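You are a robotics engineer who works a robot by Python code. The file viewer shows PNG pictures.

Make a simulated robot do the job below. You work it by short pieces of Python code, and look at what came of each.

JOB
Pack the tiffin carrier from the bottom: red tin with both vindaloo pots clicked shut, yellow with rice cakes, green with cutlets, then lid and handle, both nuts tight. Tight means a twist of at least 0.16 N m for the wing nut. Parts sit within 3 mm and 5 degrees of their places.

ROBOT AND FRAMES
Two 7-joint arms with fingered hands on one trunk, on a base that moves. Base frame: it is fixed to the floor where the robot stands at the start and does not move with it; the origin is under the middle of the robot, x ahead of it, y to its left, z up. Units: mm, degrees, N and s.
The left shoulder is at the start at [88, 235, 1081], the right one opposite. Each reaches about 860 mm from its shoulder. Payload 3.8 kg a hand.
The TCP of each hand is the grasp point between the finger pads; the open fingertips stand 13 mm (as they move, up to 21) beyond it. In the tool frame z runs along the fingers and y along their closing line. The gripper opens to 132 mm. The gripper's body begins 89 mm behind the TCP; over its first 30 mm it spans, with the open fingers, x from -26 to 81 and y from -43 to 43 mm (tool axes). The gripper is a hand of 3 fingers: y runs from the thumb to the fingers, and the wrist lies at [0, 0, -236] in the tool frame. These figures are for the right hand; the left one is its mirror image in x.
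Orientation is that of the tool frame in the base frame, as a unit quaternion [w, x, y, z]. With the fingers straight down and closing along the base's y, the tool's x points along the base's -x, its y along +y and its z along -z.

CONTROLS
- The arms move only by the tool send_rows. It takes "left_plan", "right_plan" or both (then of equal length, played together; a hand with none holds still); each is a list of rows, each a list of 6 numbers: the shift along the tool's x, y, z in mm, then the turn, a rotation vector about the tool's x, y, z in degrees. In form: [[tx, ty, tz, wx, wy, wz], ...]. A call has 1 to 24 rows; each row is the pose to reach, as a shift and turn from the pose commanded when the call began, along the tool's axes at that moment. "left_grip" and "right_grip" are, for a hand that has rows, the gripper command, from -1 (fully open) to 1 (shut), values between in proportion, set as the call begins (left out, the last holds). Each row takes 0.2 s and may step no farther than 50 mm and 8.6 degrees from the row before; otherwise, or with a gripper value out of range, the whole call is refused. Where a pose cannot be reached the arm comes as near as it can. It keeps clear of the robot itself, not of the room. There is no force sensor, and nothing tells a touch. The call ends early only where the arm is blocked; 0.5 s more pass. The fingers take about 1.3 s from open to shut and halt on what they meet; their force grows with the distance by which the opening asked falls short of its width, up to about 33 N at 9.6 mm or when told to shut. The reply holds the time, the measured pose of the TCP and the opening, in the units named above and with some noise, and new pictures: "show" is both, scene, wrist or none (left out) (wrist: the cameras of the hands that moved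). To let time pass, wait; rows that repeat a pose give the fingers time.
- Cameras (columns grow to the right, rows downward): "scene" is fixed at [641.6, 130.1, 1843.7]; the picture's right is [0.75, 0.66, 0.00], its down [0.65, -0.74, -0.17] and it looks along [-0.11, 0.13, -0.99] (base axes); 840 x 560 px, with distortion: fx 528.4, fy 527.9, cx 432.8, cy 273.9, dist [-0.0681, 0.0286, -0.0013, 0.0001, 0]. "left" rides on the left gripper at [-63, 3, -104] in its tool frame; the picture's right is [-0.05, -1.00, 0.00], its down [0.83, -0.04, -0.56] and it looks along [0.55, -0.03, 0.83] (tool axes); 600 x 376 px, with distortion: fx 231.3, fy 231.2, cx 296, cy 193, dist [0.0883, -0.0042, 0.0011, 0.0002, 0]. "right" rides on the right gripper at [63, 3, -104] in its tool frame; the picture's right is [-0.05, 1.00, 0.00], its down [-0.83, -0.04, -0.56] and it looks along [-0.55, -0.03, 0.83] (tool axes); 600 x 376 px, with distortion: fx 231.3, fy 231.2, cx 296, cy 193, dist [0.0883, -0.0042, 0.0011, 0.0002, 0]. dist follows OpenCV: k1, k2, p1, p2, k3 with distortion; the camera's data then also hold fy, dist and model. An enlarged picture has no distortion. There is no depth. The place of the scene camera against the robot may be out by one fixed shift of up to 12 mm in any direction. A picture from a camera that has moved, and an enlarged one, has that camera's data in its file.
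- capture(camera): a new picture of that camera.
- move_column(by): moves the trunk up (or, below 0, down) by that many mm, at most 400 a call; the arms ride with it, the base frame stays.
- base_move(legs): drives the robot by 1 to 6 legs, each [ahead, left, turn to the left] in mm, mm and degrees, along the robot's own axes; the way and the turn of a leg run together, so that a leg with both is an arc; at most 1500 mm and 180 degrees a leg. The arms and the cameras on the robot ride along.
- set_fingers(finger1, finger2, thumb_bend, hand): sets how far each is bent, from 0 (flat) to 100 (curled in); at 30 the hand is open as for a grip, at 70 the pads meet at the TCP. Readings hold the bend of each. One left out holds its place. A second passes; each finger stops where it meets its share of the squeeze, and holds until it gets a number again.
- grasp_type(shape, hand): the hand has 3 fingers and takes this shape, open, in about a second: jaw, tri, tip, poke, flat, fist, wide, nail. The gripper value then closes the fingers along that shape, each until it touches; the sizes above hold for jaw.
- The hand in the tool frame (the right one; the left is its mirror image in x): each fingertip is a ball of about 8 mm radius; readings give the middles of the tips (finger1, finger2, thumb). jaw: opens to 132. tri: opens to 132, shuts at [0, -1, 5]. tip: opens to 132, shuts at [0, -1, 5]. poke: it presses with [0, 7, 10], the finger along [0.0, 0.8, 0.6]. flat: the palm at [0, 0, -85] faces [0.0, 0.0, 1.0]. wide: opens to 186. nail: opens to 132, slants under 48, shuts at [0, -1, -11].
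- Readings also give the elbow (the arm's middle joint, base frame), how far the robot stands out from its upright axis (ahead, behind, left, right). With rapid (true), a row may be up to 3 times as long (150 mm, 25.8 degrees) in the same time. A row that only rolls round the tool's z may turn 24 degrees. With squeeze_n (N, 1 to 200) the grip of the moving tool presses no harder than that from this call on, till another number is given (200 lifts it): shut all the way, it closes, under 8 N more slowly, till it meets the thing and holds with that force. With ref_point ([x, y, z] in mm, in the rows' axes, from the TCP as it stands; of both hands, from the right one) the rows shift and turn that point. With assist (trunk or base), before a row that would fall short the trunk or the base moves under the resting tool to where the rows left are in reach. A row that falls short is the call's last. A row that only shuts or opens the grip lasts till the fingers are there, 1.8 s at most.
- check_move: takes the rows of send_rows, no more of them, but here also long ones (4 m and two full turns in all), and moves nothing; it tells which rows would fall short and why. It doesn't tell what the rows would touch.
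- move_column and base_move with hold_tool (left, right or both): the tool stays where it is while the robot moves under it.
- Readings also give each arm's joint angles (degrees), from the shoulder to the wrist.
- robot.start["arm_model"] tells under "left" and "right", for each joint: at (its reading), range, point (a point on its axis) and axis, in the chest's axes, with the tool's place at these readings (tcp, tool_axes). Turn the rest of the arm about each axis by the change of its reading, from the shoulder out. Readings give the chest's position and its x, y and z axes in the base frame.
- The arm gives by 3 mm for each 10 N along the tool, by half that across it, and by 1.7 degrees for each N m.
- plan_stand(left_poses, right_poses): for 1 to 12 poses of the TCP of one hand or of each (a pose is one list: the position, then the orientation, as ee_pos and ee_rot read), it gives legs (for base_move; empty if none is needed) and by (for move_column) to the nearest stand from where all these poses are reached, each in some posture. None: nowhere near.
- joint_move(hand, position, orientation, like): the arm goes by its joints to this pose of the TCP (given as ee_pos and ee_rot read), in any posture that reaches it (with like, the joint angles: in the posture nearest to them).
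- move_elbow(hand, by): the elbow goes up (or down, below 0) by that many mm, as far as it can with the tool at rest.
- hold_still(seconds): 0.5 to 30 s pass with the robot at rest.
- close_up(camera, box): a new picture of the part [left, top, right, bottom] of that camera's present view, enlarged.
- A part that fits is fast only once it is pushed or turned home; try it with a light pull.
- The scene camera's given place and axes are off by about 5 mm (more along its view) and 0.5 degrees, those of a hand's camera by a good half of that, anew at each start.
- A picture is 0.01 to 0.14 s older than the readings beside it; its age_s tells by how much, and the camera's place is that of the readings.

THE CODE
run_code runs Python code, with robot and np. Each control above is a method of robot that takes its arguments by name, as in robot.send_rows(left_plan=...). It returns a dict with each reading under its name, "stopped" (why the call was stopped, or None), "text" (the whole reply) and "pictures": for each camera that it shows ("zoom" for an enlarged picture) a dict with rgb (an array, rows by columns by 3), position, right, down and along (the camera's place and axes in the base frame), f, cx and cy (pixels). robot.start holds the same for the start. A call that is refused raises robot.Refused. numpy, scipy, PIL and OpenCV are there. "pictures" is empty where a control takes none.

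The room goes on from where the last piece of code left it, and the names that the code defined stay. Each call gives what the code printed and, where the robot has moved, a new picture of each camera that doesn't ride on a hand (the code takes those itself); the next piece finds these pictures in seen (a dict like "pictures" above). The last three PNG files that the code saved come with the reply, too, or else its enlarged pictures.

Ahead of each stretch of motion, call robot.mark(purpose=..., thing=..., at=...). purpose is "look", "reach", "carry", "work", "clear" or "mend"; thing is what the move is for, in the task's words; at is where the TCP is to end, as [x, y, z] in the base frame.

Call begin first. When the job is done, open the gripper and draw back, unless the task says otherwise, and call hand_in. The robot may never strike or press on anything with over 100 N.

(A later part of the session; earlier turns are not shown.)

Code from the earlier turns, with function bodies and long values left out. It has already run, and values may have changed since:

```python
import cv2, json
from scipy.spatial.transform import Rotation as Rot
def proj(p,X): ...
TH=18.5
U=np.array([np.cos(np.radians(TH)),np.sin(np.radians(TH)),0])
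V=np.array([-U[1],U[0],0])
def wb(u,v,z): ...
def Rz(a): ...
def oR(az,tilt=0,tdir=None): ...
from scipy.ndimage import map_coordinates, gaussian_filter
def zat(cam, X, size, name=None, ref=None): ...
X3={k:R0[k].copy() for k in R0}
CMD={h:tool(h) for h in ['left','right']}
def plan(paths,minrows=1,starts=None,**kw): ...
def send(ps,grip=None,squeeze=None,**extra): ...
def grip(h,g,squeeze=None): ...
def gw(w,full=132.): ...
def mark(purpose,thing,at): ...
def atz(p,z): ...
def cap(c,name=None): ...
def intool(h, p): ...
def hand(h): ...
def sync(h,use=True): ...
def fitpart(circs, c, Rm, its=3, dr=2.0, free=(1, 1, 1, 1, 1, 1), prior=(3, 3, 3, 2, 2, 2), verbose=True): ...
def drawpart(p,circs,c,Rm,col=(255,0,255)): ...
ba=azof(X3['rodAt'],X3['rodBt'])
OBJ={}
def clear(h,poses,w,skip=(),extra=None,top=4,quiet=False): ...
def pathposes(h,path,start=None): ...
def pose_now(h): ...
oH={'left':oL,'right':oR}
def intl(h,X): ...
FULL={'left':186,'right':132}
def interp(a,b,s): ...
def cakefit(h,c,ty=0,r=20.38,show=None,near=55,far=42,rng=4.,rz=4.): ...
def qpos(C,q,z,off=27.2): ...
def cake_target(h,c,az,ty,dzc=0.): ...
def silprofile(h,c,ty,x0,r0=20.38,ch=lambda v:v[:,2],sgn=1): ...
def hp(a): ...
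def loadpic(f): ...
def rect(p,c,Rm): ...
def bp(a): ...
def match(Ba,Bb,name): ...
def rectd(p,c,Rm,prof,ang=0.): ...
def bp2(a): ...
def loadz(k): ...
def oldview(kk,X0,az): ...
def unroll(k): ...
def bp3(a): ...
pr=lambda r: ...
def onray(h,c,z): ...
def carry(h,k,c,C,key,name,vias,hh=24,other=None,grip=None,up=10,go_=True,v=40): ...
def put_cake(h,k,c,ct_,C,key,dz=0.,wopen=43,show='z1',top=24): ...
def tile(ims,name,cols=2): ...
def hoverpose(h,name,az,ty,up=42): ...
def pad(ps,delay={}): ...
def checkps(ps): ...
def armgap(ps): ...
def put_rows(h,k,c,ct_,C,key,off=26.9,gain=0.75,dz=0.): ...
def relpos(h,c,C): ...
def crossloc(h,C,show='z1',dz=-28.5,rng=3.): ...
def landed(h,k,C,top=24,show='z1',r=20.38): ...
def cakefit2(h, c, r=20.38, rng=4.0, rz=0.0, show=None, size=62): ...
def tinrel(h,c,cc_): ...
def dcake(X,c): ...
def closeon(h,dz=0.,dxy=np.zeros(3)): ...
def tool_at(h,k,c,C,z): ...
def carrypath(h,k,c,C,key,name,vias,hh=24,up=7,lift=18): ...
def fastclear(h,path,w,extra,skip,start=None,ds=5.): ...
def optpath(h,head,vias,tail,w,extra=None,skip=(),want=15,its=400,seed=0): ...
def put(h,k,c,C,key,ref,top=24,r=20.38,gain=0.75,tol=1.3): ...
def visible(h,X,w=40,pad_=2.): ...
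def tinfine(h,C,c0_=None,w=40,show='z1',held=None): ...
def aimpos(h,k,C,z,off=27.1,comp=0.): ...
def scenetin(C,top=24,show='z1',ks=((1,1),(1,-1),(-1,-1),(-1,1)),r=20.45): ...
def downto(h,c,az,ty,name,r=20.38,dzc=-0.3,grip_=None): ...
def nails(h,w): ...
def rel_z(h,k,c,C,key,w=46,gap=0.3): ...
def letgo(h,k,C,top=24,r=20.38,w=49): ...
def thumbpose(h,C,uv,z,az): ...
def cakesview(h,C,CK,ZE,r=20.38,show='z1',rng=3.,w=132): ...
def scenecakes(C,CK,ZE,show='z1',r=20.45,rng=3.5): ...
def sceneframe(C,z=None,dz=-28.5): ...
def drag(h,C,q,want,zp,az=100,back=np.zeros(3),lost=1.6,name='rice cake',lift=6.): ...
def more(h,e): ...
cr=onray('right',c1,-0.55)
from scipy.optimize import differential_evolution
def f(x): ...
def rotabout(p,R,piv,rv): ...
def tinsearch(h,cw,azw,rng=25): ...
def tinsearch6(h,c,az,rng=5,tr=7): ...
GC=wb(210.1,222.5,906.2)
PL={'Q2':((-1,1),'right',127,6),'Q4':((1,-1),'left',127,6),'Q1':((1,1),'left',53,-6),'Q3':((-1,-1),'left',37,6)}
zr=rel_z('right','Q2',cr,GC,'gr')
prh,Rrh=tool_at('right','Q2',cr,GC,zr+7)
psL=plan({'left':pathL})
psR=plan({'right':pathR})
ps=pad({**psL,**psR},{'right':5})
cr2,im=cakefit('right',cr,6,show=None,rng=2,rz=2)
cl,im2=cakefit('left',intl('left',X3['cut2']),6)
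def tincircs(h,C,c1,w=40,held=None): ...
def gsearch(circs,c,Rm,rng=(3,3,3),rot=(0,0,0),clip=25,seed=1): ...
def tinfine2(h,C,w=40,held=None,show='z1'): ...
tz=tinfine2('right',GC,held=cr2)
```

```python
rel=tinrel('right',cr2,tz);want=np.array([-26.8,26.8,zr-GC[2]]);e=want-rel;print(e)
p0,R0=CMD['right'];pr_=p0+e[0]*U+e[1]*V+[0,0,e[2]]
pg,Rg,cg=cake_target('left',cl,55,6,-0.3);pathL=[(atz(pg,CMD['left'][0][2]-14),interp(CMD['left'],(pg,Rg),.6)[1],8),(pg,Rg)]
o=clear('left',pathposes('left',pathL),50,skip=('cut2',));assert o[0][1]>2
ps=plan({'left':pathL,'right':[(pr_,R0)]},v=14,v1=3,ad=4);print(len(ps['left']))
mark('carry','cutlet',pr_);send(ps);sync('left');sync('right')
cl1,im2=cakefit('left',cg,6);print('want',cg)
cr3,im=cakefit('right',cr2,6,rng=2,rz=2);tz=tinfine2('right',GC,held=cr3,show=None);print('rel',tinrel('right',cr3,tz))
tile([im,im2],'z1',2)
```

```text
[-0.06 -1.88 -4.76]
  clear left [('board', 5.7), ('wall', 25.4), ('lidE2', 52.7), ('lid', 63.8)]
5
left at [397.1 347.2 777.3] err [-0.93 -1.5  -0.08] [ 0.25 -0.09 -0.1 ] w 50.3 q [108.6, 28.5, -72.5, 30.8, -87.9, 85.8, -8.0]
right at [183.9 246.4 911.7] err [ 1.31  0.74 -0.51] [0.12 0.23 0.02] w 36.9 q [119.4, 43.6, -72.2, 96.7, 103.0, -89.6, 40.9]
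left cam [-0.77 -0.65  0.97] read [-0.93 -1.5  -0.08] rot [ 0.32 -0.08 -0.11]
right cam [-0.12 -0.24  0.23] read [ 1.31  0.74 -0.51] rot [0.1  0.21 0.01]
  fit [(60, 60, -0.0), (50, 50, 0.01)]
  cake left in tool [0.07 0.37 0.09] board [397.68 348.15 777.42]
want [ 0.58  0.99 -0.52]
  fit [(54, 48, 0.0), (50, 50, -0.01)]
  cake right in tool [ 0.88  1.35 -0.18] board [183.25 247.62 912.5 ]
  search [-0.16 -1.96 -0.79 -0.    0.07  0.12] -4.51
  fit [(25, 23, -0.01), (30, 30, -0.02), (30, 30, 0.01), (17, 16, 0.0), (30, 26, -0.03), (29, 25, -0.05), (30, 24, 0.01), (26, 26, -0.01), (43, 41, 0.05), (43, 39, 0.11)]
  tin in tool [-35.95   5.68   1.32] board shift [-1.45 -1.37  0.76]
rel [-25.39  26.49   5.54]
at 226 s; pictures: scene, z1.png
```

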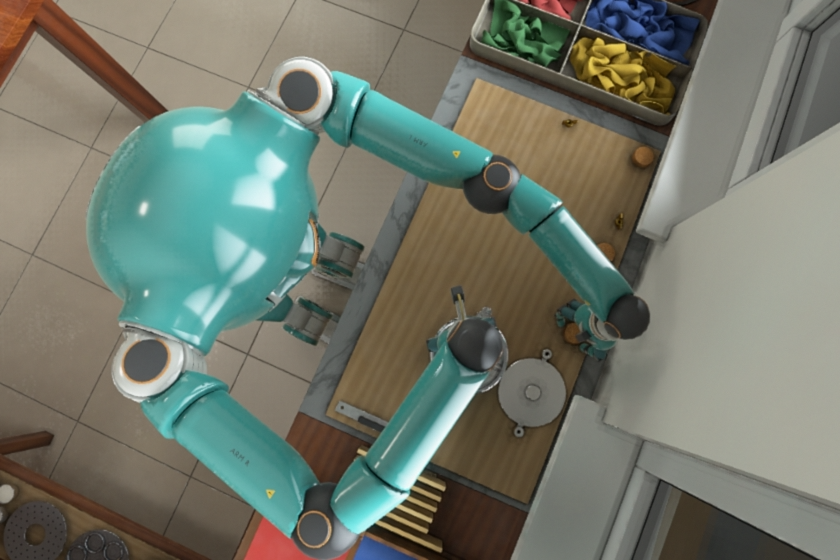

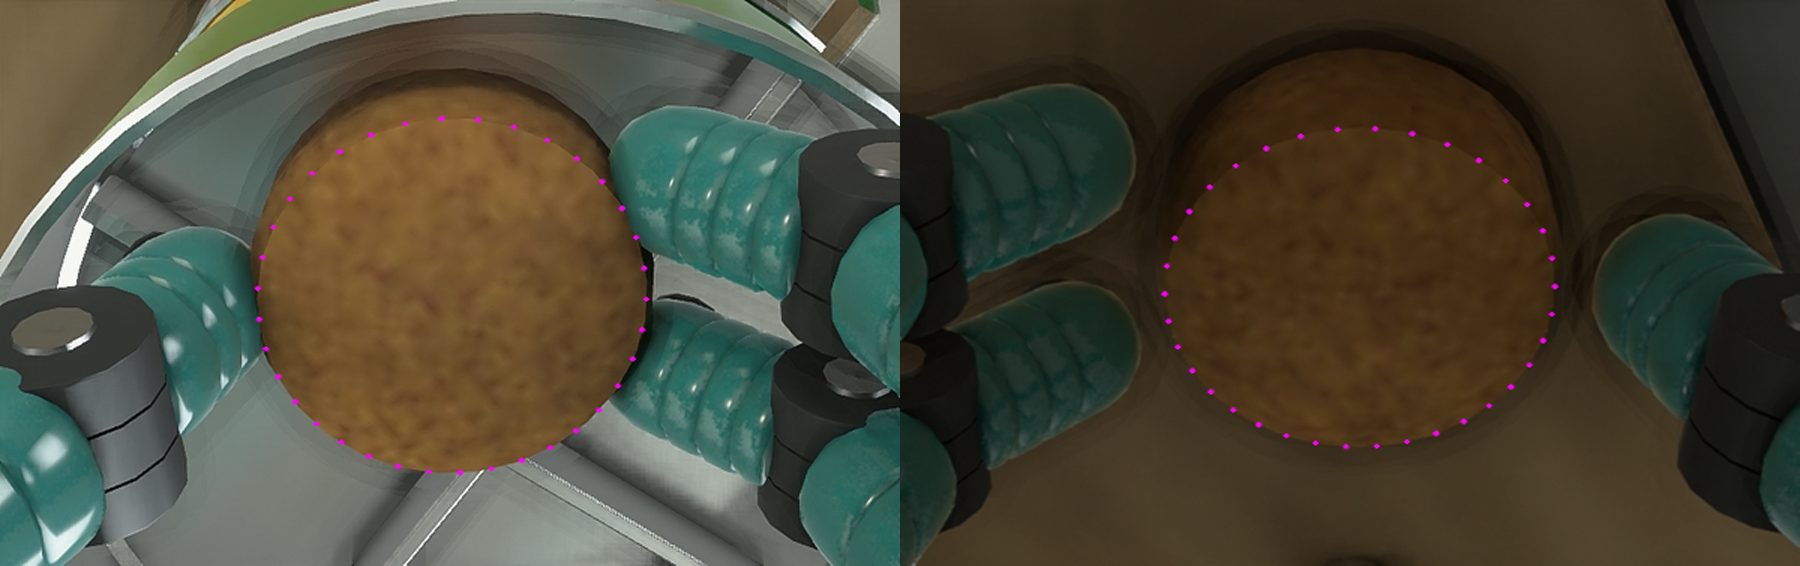

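```python
pL,RL=CMD['left']
mark('carry','cutlet',CMD['right'][0])
send({'left':[(pL+[0,0,-1.2],RL)]*3,'right':[CMD['right']]*3},grip={'left':gw(28,186),'right':gw(49)},squeeze=8);hand('left');hand('right');sync('right');sync('left',False)
tz=tinfine2('right',GC,w=49,show=None);T=pose_now('right')
c2,i2=cakefit('right',tz+T[1].T@(qpos(GC,PL['Q2'][0],GC[2]-37+20)-GC),6,rng=5,rz=1.5);print('LANDED',tinrel('right',c2,tz))
cl2,i3=cakefit('left',cl1,6,rng=3,rz=3)
tile([i2,i3,cap('right')['rgb'],cap('left')['rgb']],'z1',2)
```

```text
left at [399.1 348.8 777. ] err [0.49 0.78 0.86] [ 0.17 -0.07 -0.08] w 37.0 q [108.5, 28.5, -72.6, 30.8, -88.0, 85.7, -8.0]
right at [183.8 246.6 911.9] err [ 1.07  0.86 -0.42] [0.1  0.18 0.02] w 48.3 q [119.4, 43.6, -72.1, 96.7, 103.0, -89.6, 40.9]
left clock 226.8 w 37.0 bend [59.0, 59.0, 59.0] [[-11.1, 26.4, 5.3], [12.0, 26.9, 4.9], [0.5, -27.2, 4.0]]
right clock 226.8 w 48.3 bend [56.0, 56.0, 55.0] [[12.5, 32.4, 5.3], [-12.7, 32.1, 5.2], [-0.1, -33.1, 4.5]]
right cam [-0.28 -0.15  0.21] read [ 1.07  0.86 -0.42] rot [0.07 0.16 0.  ]
left cam [-0.47 -0.05  1.73] read [0.49 0.78 0.86] rot [ 0.2  -0.05 -0.04]
  search [-0.32 -2.02 -0.64 -0.01  0.05  0.11] -4.52
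  fit [(26, 25, 0.01), (30, 30, -0.01), (30, 30, -0.0), (18, 17, 0.01), (30, 26, -0.03), (30, 24, -0.06), (30, 27, 0.04), (30, 30, -0.01), (43, 41, 0.05), (43, 40, 0.1)]
  tin in tool [-36.17   5.71   1.48] board shift [-1.42 -1.52  0.61]
  fit [(60, 60, -0.01), (47, 41, 0.0)]
  cake right in tool [ 0.08 -1.79 22.54] board [179.6  247.07 889.87]
LANDED [-29.08  26.09 -16.94]
  fit [(60, 60, -0.0), (50, 50, 0.01)]
  cake left in tool [ 0.32  0.83 -0.44] board [397.68 348.76 777.64]
at 227 s; pictures: scene, z1.png
```

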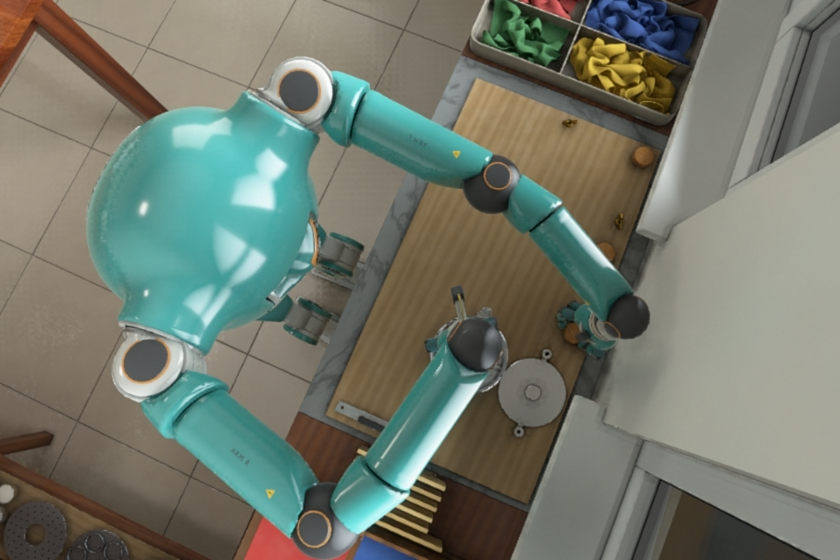

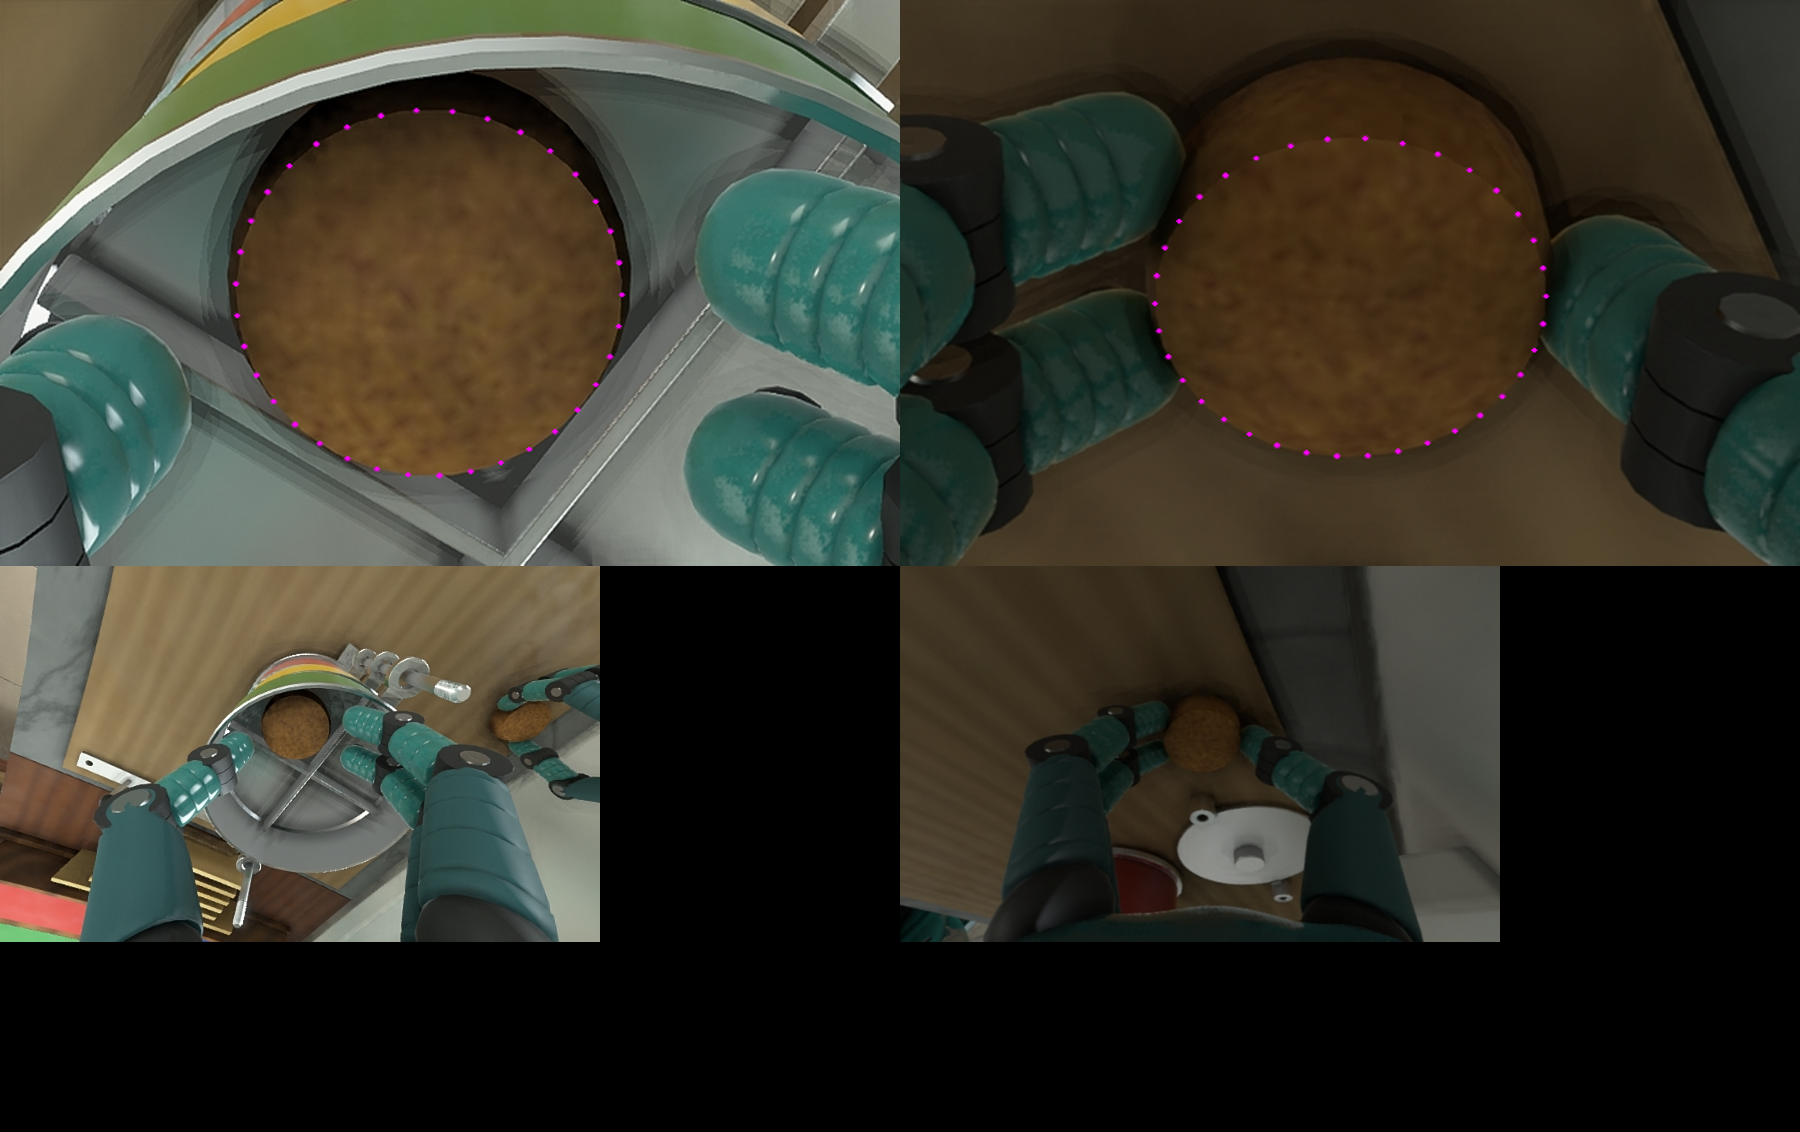

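```python
CK={'Q2':np.array([-29.1,26.1])};ZE=889.4
for k in ('c1','c2','c3','c4'): OBJ.pop(k,None)
OBJ['c1']=(atz(GC+CK['Q2'][0]*U+CK['Q2'][1]*V,ZE),22,869,891.4,None)
p0,R0=CMD['right'];WAITR=(wb(305,55,945),oR(125))
pathR=optpath('right',[(p0+[0,0,24],R0,12)],[[215,215,950,.2,25],[280,150,950,.7,30]],[WAITR],49,np.array(nails('right',49)))
clear('right',pathposes('right',pathR)[6:],49,extra=nails('right',49))
pathL=carrypath('left','Q3',cl2,GC,'gr','cut2',[[350,300,930,.3,30],[240,225,950,.8,25]],hh=22)
psL=plan({'left':pathL});psR=plan({'right':pathR});print(len(psL['left']),len(psR['right']))
ps=pad({**psL,**psR},{'left':0});print(armgap(ps));print(checkps(ps))
```

```text
vias [[229.1, 204.2, 949.6, -0.3, 25.0], [256.1, 180.3, 958.7, 0.7, 30.0]] clear along [1, 7, 19, 29, 33, 29, 26, 19, 16, 16, 21, 32, 44, 56, 71, 83, 83, 70]
  clear right [('gr', 3.2), ('rodBt', 9.9), ('c1', 13.1), ('rodAt', 14.9)]
vias [[322.6, 304.5, 929.0, 0.1, 30.0], [237.7, 241.7, 958.5, 0.5, 25.0]] clear along [26, 26, 28, 34, 42, 49, 57, 64, 72, 67, 60, 52, 43, 33, 22, 16, 18, 22, 19, 21, 27, 35, 36, 22, 10, 5]
  clear left [('rodAt', 3.9), ('gr', 4.7), ('c1', 12.0), ('grE1', 15.6), ('rodBt', 19.0)]
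16 13
[139. 134. 118.  92.  69.  59.  58.  47.  45.  51.  50.  50.  52.  52.  53.  55.]
16 rows; every row is in reach
True
at 227 s; pictures: scene
```

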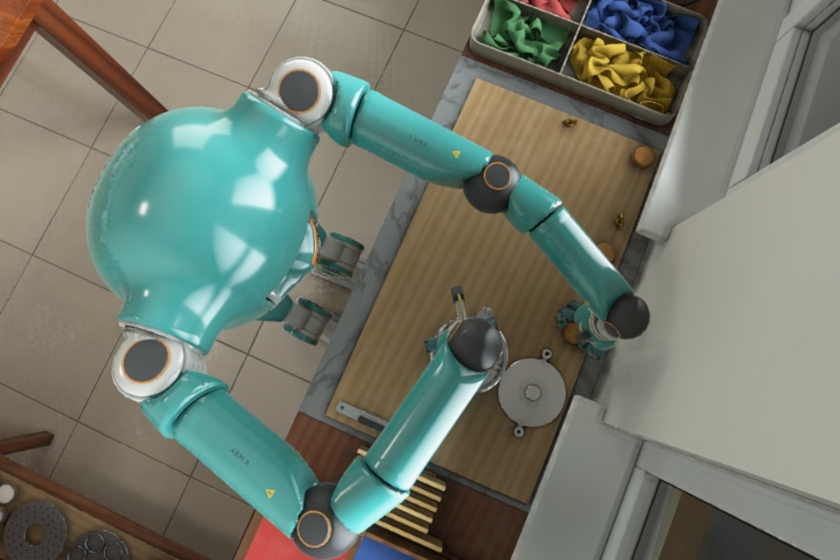

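```python
for az in (25,30,37,42,47,53):
    PL['Q3']=((-1,-1),'left',az,6);z=rel_z('left','Q3',cl2,GC,'gr');p,R=tool_at('left','Q3',cl2,GC,z);print(az,z,end=' ');clear('left',[(p+[0,0,d],R) for d in range(0,40,4)],49,extra=nails('left',49))
```

```text
25 923.45   clear left [('rodAt', -2.0), ('gr', 0.3), ('c1', 13.0), ('grE1', 14.1)]
30 913.7   clear left [('rodAt', -2.5), ('gr', -0.5), ('c1', 3.3), ('grE1', 9.6)]
37 910.95   clear left [('gr', -0.2), ('c1', 0.5), ('rodAt', 2.4), ('grE1', 9.1)]
42 914.7   clear left [('gr', -0.3), ('c1', 4.3), ('rodAt', 7.1), ('grE1', 13.0)]
47 922.45   clear left [('gr', 0.4), ('rodAt', 11.8), ('c1', 12.2), ('grE1', 16.0)]
53 922.45   clear left [('gr', 0.4), ('c1', 13.0), ('rodAt', 16.9), ('grE1', 18.3)]
at 227 s; pictures: none, as the robot has not moved
```

```python
PL['Q3']=((-1,-1),'left',38,6)
pathL=carrypath('left','Q3',cl2,GC,'gr','cut2',[[322,304,929,.1,30],[238,242,958,.5,25]],hh=22,up=8)
psL=plan({'left':pathL});ps=pad({**psL,**psR},{'left':1});print(armgap(ps));assert checkps(ps)
mark('carry','cutlet',pathL[-1][0]);send(ps);hand('left');sync('left');sync('right');OBJ.pop('cut2')
cl3,im=cakefit('left',cl2,6,rng=2,rz=2);tz=tinfine2('left',GC,held=cl3,show='z2');print('rel',tinrel('left',cl3,tz))
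tile([im,cap('left')['rgb']],'z1',2)
```

```text
vias [[318.3, 311.8, 922.5, -0.0, 30.0], [245.1, 250.6, 963.4, -0.0, 25.0]] clear along [26, 26, 28, 36, 44, 52, 60, 69, 75, 67, 59, 51, 41, 31, 20, 17, 20, 20, 20, 24, 29, 37, 37, 25, 11, 5]
  clear left [('rodAt', 4.9), ('gr', 5.1), ('c1', 13.5), ('grE1', 17.2), ('rodBt', 19.3)]
[142. 141. 132. 116.  92.  70.  70.  75.  73.  74.  81.  78.  67.  58.  53.  52.  53.  54.]
18 rows; every row is in reach
left at [184.9 195.2 919.1] err [ 1.23  0.6  -0.13] [-0.07  0.35  0.31] w 35.8 q [118.8, 35.2, -68.2, 88.7, -79.5, 94.4, 30.9]
right at [306.9  53.4 946.2] err [ 2.34 -0.9   1.2 ] [-0.25 -0.04 -0.12] w 48.7 q [118.8, 58.0, -73.4, 77.3, 98.9, -97.5, 9.8]
left clock 230.9 w 35.8 bend [59.0, 59.0, 59.0] [[-11.9, 25.5, 5.6], [13.0, 26.1, 5.1], [0.4, -27.5, 4.0]]
left cam [ 0.93 -0.67  1.23] read [ 1.23  0.6  -0.13] rot [-0.07  0.27  0.29]
right cam [ 1.27 -0.9   1.65] read [ 2.34 -0.9   1.2 ] rot [-0.23 -0.02 -0.09]
  fit [(55, 51, 0.0), (46, 42, -0.01)]
  cake left in tool [-0.34  0.99 -1.49] board [183.74 196.04 920.98]
  search [ 1.69 -0.52 -0.07 -0.21  0.38  0.16] -4.07
  fit [(12, 12, -0.01), (30, 30, -0.01), (24, 24, -0.01), (27, 27, 0.0)]
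  tin in tool [-37.     4.69   9.18] board shift [-0.98 -1.65  0.23]
rel [-25.38 -24.81  14.56]
at 231 s; pictures: scene, z2.png, z1.png
```

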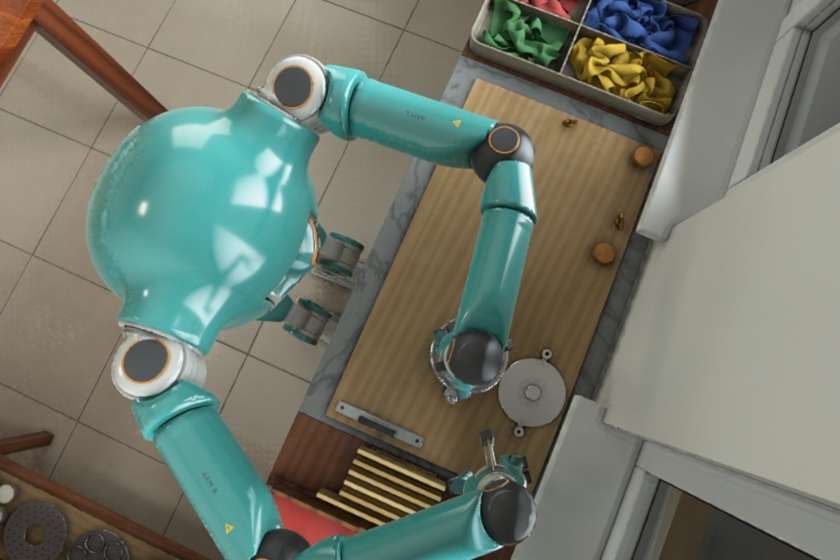

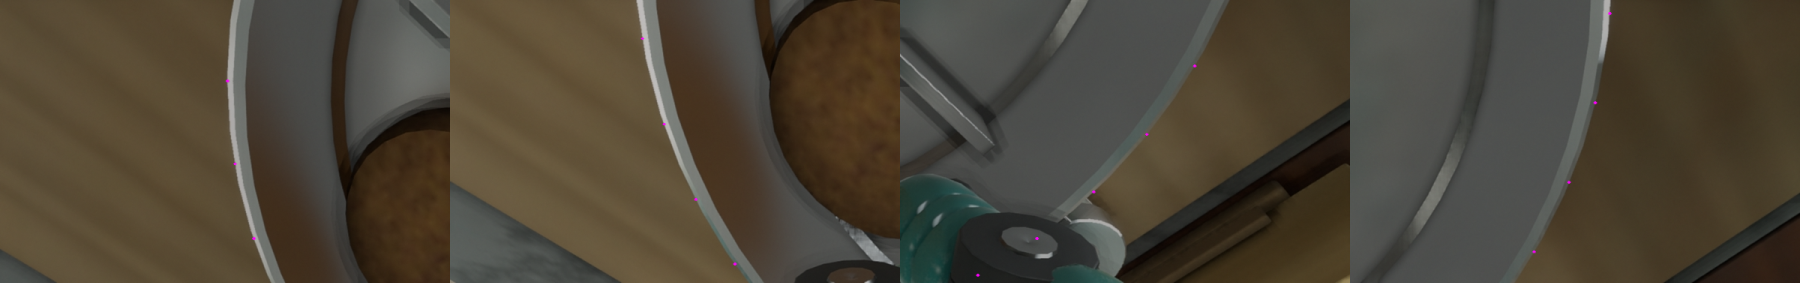

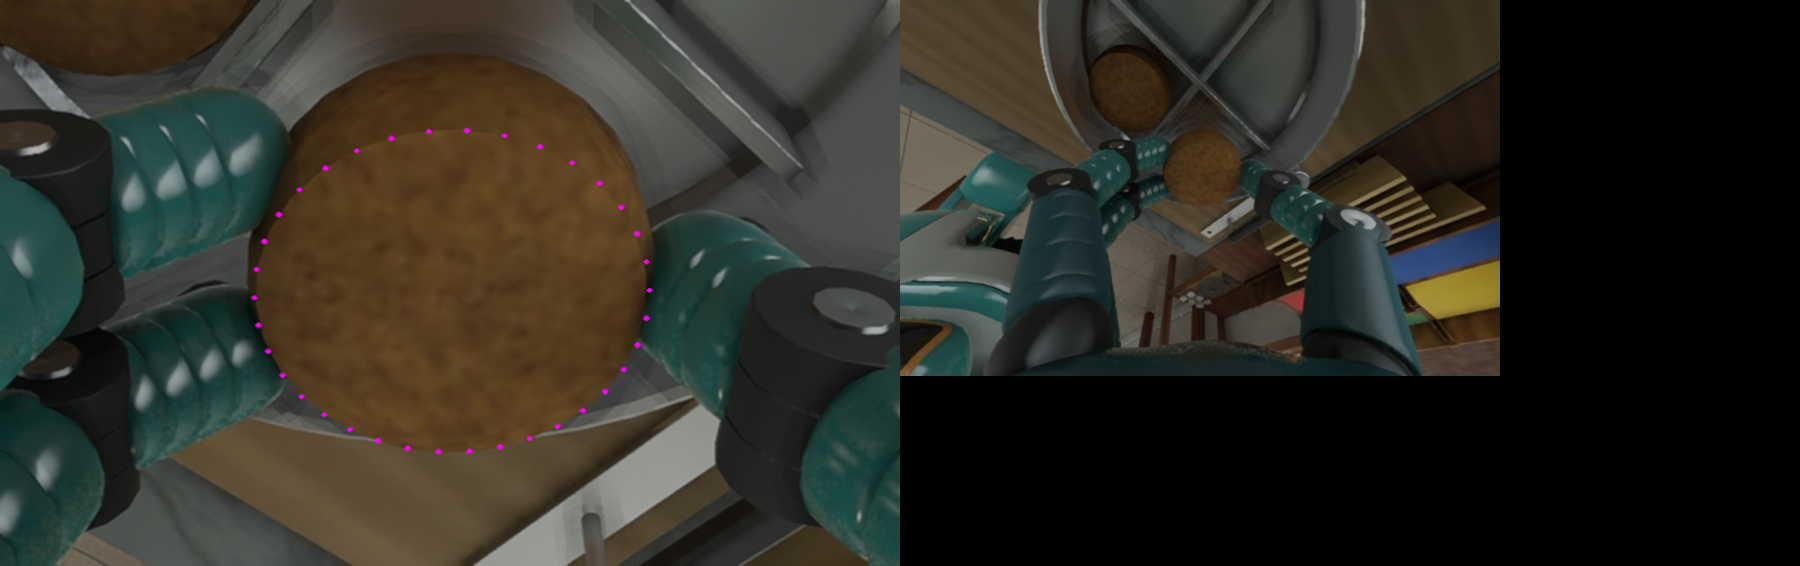

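```python
x=crossloc('left',GC)
print(x);print('rel cross',tinrel('left',cl3,x if not isinstance(x,tuple) else x[0]))
zl=rel_z('left','Q3',cl3,GC,'gr');print(zl-GC[2])
print(cakesview('left',GC,CK,ZE,w=37,show='z2'))
```

```text
  cross: tin in tool [-35.93   4.8    9.52] board shift [-1.91 -2.24]
(array([-35.93,   4.8 ,   9.52]), array([[[127, 127, 121],
        [126, 126, 121],
        [126, 126, 121],
        ...,
        [112, 113, 106],
        [112, 113, 106],
        [112, 112, 106]],

       [[126, 127, 121],
        [127, 127, 121],
        [127, 126, 121],
        ...,
        [112, 112, 106],
        [112, 112, 106],
        [112, 112, 106]],

       [[126, 127, 121],
        [127, 127, 121],
        [127, 127, 121],
        ...,
        [112, 112, 106],
        [112, 112, 106],
        [112, 112, 106]],

       ...,

       [[ 85,  65,  41],
        [ 86,  65,  41],
        [ 86,  65,  41],
        ...,
        [109, 111, 108],
        [109, 110, 107],
        [108, 110, 107]],

       [[ 86,  65,  43],
        [ 86,  65,  43],
        [ 85,  65,  41],
        ...,
        [108, 110, 107],
        [108, 110, 107],
        [108, 109, 107]],

       [[ 86,  65,  43],
        [ 86,  65,  43],
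        [ 85,  65,  41],
        ...,
        [108, 110, 107],
        [108, 109, 107],
        [108, 109, 107]]], shape=(566, 900, 3), dtype=uint8))
rel cross [-24.45 -24.22  14.78]
7.5
Q2 [-30.03  24.25] vs [-29.1  26.1] diff [-0.93 -1.85] 86
thumb [ 19.69 -86.64] 915.1
{'Q2': array([-30.03,  24.25])}
at 231 s; pictures: z1.png, z2.png
```

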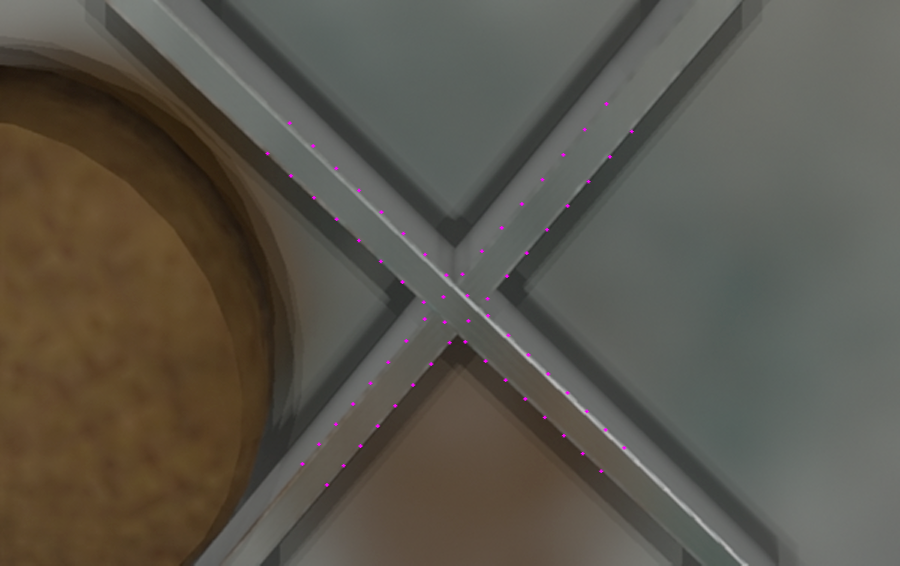

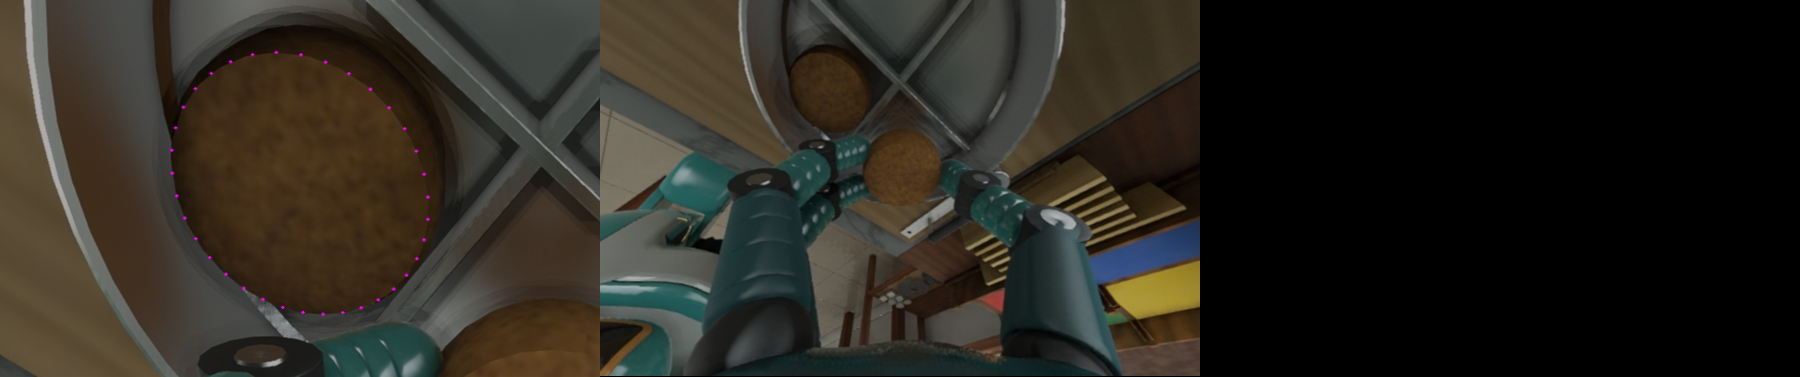

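```python
GC=wb(209.2,221.2,906.4);OBJ['gr']=(GC,68,864,906.4,65.3)
e=np.array([-26.8,-26.8,7.0])-np.array([-24.9,-24.5,14.6]);p0,R0=CMD['left'];p1=p0+e[0]*U+e[1]*V+[0,0,e[2]]
mark('carry','cutlet',p1);send({'left':[(p0+e[0]*U+e[1]*V+[0,0,e[2]*.5],R0),(p1,R0)]});sync('left')
cl3,im=cakefit('left',cl3,6,rng=2,rz=2);tz=tinfine2('left',GC,held=cl3,show=None);print('rel',tinrel('left',cl3,tz))
x,im2=crossloc('left',GC,show=None);print('rel cross',tinrel('left',cl3,x))
tile([im,im2,cap('left')['rgb']],'z1',2)
```

```text
left at [182.1 192.4 912.1] err [ 0.47 -0.26  0.3 ] [-0.1   0.13  0.25] w 35.8 q [118.2, 34.9, -68.5, 89.2, -80.1, 93.7, 31.5]
left cam [ 0.23 -0.53  2.05] read [ 0.47 -0.26  0.3 ] rot [-0.12  0.04  0.26]
  fit [(54, 52, 0.0), (34, 30, 0.01)]
  cake left in tool [-0.31  0.99 -1.45] board [181.52 193.71 913.77]
  search [-0.1  -0.32  0.15 -0.09  0.04 -0.08] -4.1
  fit [(12, 12, -0.0), (30, 30, -0.0), (11, 9, -0.02), (22, 22, -0.01), (24, 21, -0.01)]
  tin in tool [-39.63   5.     1.91] board shift [ 0.22 -0.32 -0.19]
rel [-27.89 -27.17   7.57]
  cross: tin in tool [-38.84   4.94   1.8 ] board shift [-0.35 -0.85]
rel cross [-27.32 -26.64   7.37]
at 232 s; pictures: scene, z1.png
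```

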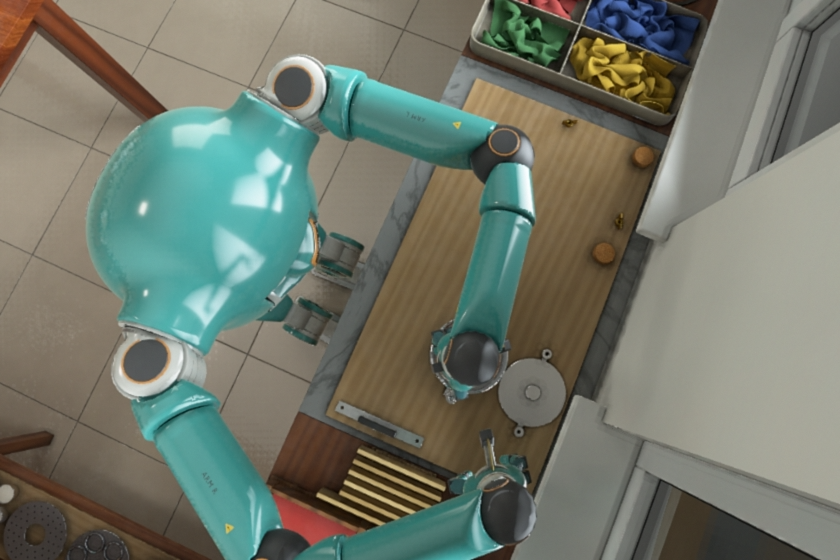

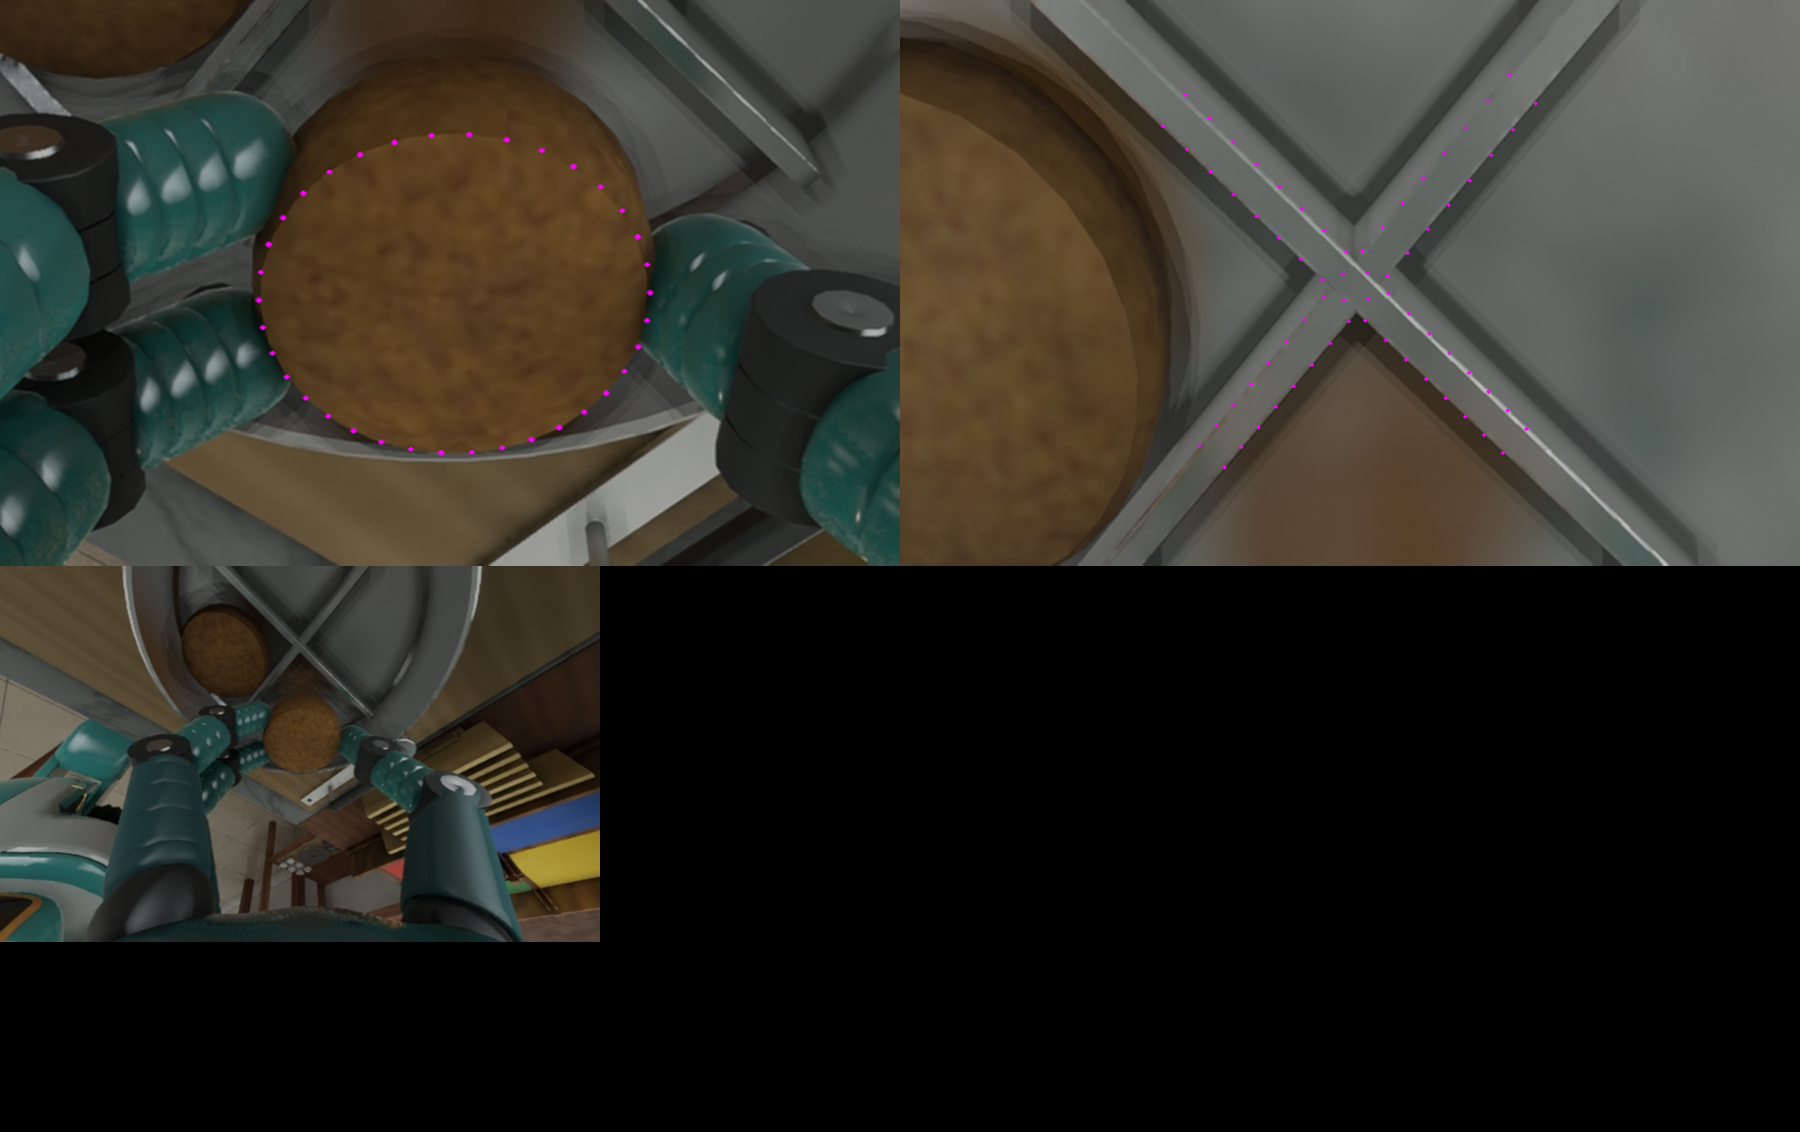

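```python
def letgo2(h,k,C):
    grip(h,gw(49,FULL[h]));hand(h);sync(h)
    tz=tinfine2(h,C,w=49,show=None);T=pose_now(h)
    c2,i2=cakefit(h,tz+T[1].T@(qpos(C,PL[k][0],C[2]-37+20)-C),PL[k][3],rng=5,rz=1.0);v=tinrel(h,c2,tz);print('LANDED',v)
    tile([i2,cap(h)['rgb']],'z1',2);return v
v=letgo2('left','Q3',GC)
```

```text
left at [183.  192.4 912.5] err [1.41 0.03 0.46] [-0.07  0.12  0.18] w 47.5 q [118.3, 34.9, -68.5, 89.1, -80.1, 93.8, 31.4]
left clock 233.3 w 47.5 bend [55.0, 56.0, 56.0] [[-11.8, 32.2, 5.3], [11.4, 31.3, 5.3], [0.1, -33.4, 4.1]]
left cam [0.63 1.97 1.78] read [1.41 0.03 0.46] rot [-0.08  0.1   0.14]
  search [ 0.17  0.    0.61 -0.1   0.06 -0.23] -4.2
  fit [(12, 12, -0.01), (28, 28, 0.01), (10, 10, 0.02), (30, 30, -0.02), (16, 12, 0.01), (20, 19, -0.0), (26, 25, -0.0)]
  tin in tool [-38.84   5.23   2.52] board shift [-0.2  -0.23 -0.58]
  fit [(60, 60, -0.0), (47, 45, -0.0)]
  cake left in tool [-1.98 -2.22 24.14] board [183.   190.99 888.3 ]
LANDED [-26.   -29.98 -17.52]
at 233 s; pictures: scene, z1.png
```

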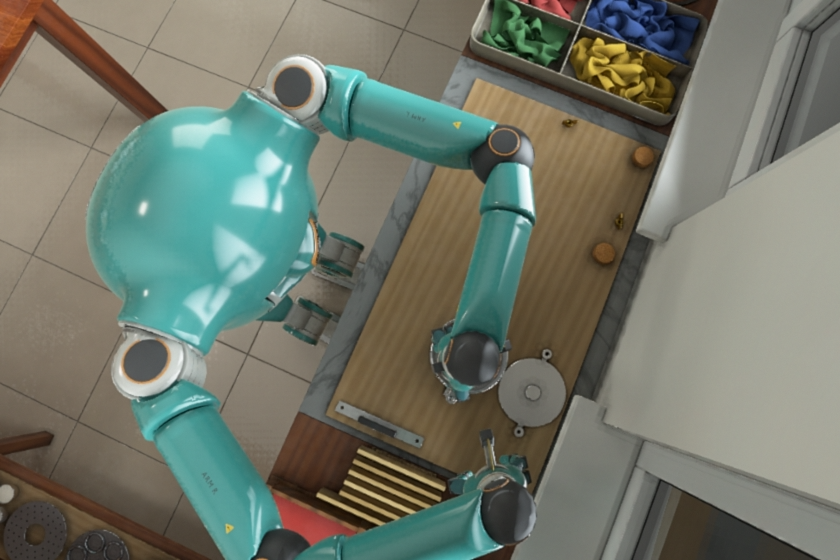

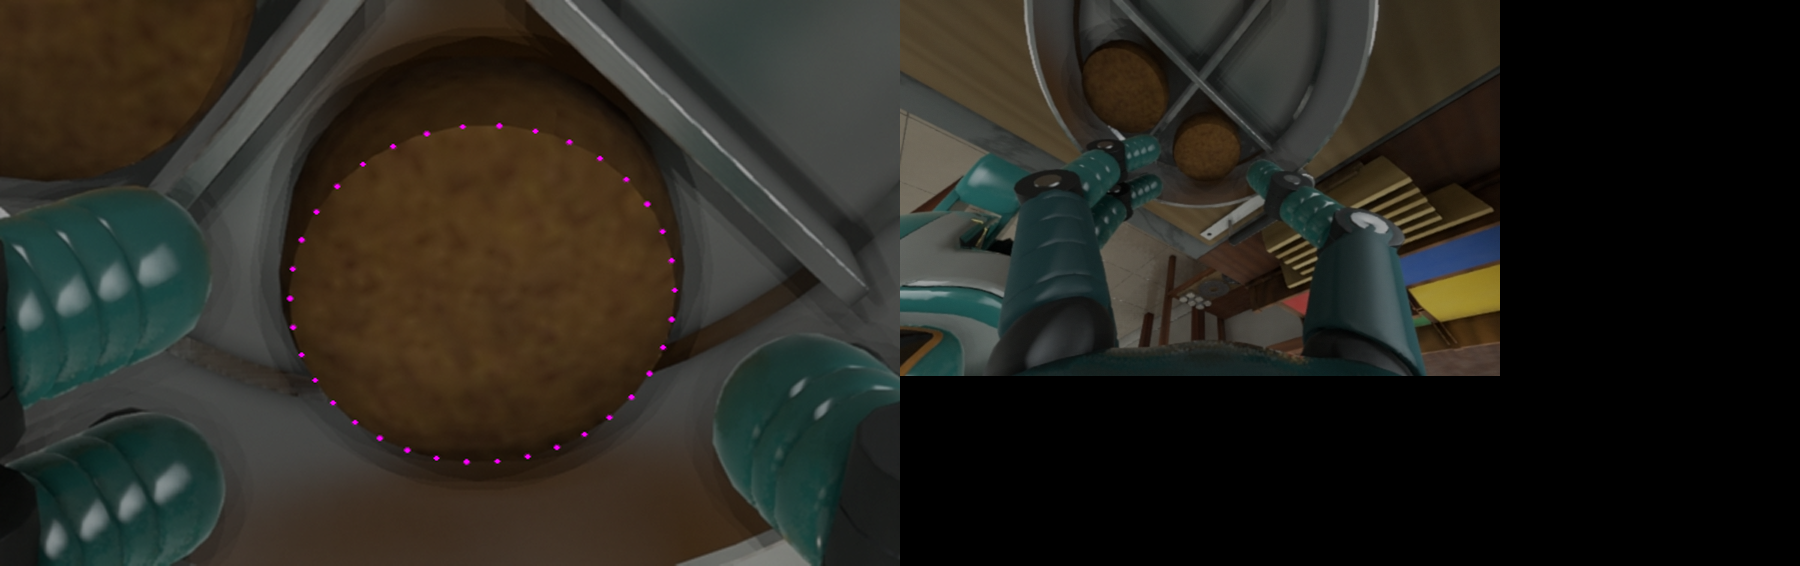

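```python
CK['Q3']=v[:2].copy()
def setck():
    for i,(q,uv) in enumerate(CK.items()): OBJ['c%d'%(i+1)]=(atz(GC+uv[0]*U+uv[1]*V,ZE),22,869,891.4,None)
setck()
COMP=2.4
def aimpos(h,k,C,z,off=27.0,comp=None):
    q,_,az,ty=PL[k];return qpos(C,q,z,off)+(COMP if comp is None else comp)*oH[h](az)[:,1]
ph,Rh=hoverpose('left','cut3',55,-6);p0,R0=CMD['left']
pathL=optpath('left',[(p0+[0,0,22],R0,12)],[[240,245,945,.1,25],[340,420,900,.7,40]],[(ph+[0,0,25],Rh,20),(ph,Rh)],49,np.array(nails('left',49)),skip=('cut3',))
clear('left',pathposes('left',pathL)[4:],49,extra=nails('left',49),skip=('cut3',))
ps=plan({'left':pathL});assert checkps(ps)
mark('reach','cutlet',ph);send(ps);sync('left')
cl,im2=cakefit('left',intl('left',X3['cut3']),-6,show='z1')
out,rc=scenecakes(GC,CK,ZE,show='z2')
```

```text
vias [[268.9, 266.8, 951.1, 0.5, 25.0], [364.0, 454.1, 864.1, 0.8, 40.0]] clear along [-1, 4, 15, 26, 29, 24, 16, 15, 18, 15, 16, 22, 33, 43, 56, 66, 79, 90, 100, 95, 90, 83, 78, 72, 67, 62, 57, 51, 45, 39, 36, 36]
  clear left [('gr', 0.0), ('rodAt', 1.2), ('c1', 4.4), ('grE1', 10.6)]
18 rows; every row is in reach
left at [399.4 526.  820.8] err [1.95 0.18 0.98] [-0.36 -0.13 -0.21] w 48.2 q [105.5, 54.8, -73.7, 57.3, -94.2, 86.0, -6.9]
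left cam [1.99 0.52 1.27] read [1.95 0.18 0.98] rot [-0.31 -0.14 -0.22]
  fit [(59, 57, -0.0), (50, 50, -0.01)]
  cake left in tool [ 4.63  2.53 43.51] board [396.21 527.47 776.45]
rim [209.1  221.02 906.4 ] 180
Q2 [-29.02  25.94] moved [ 0.08 -0.16] 74
Q3 [-26.   -29.98] moved [-0.  0.] 90
at 237 s; pictures: scene, z1.png, z2.png
```

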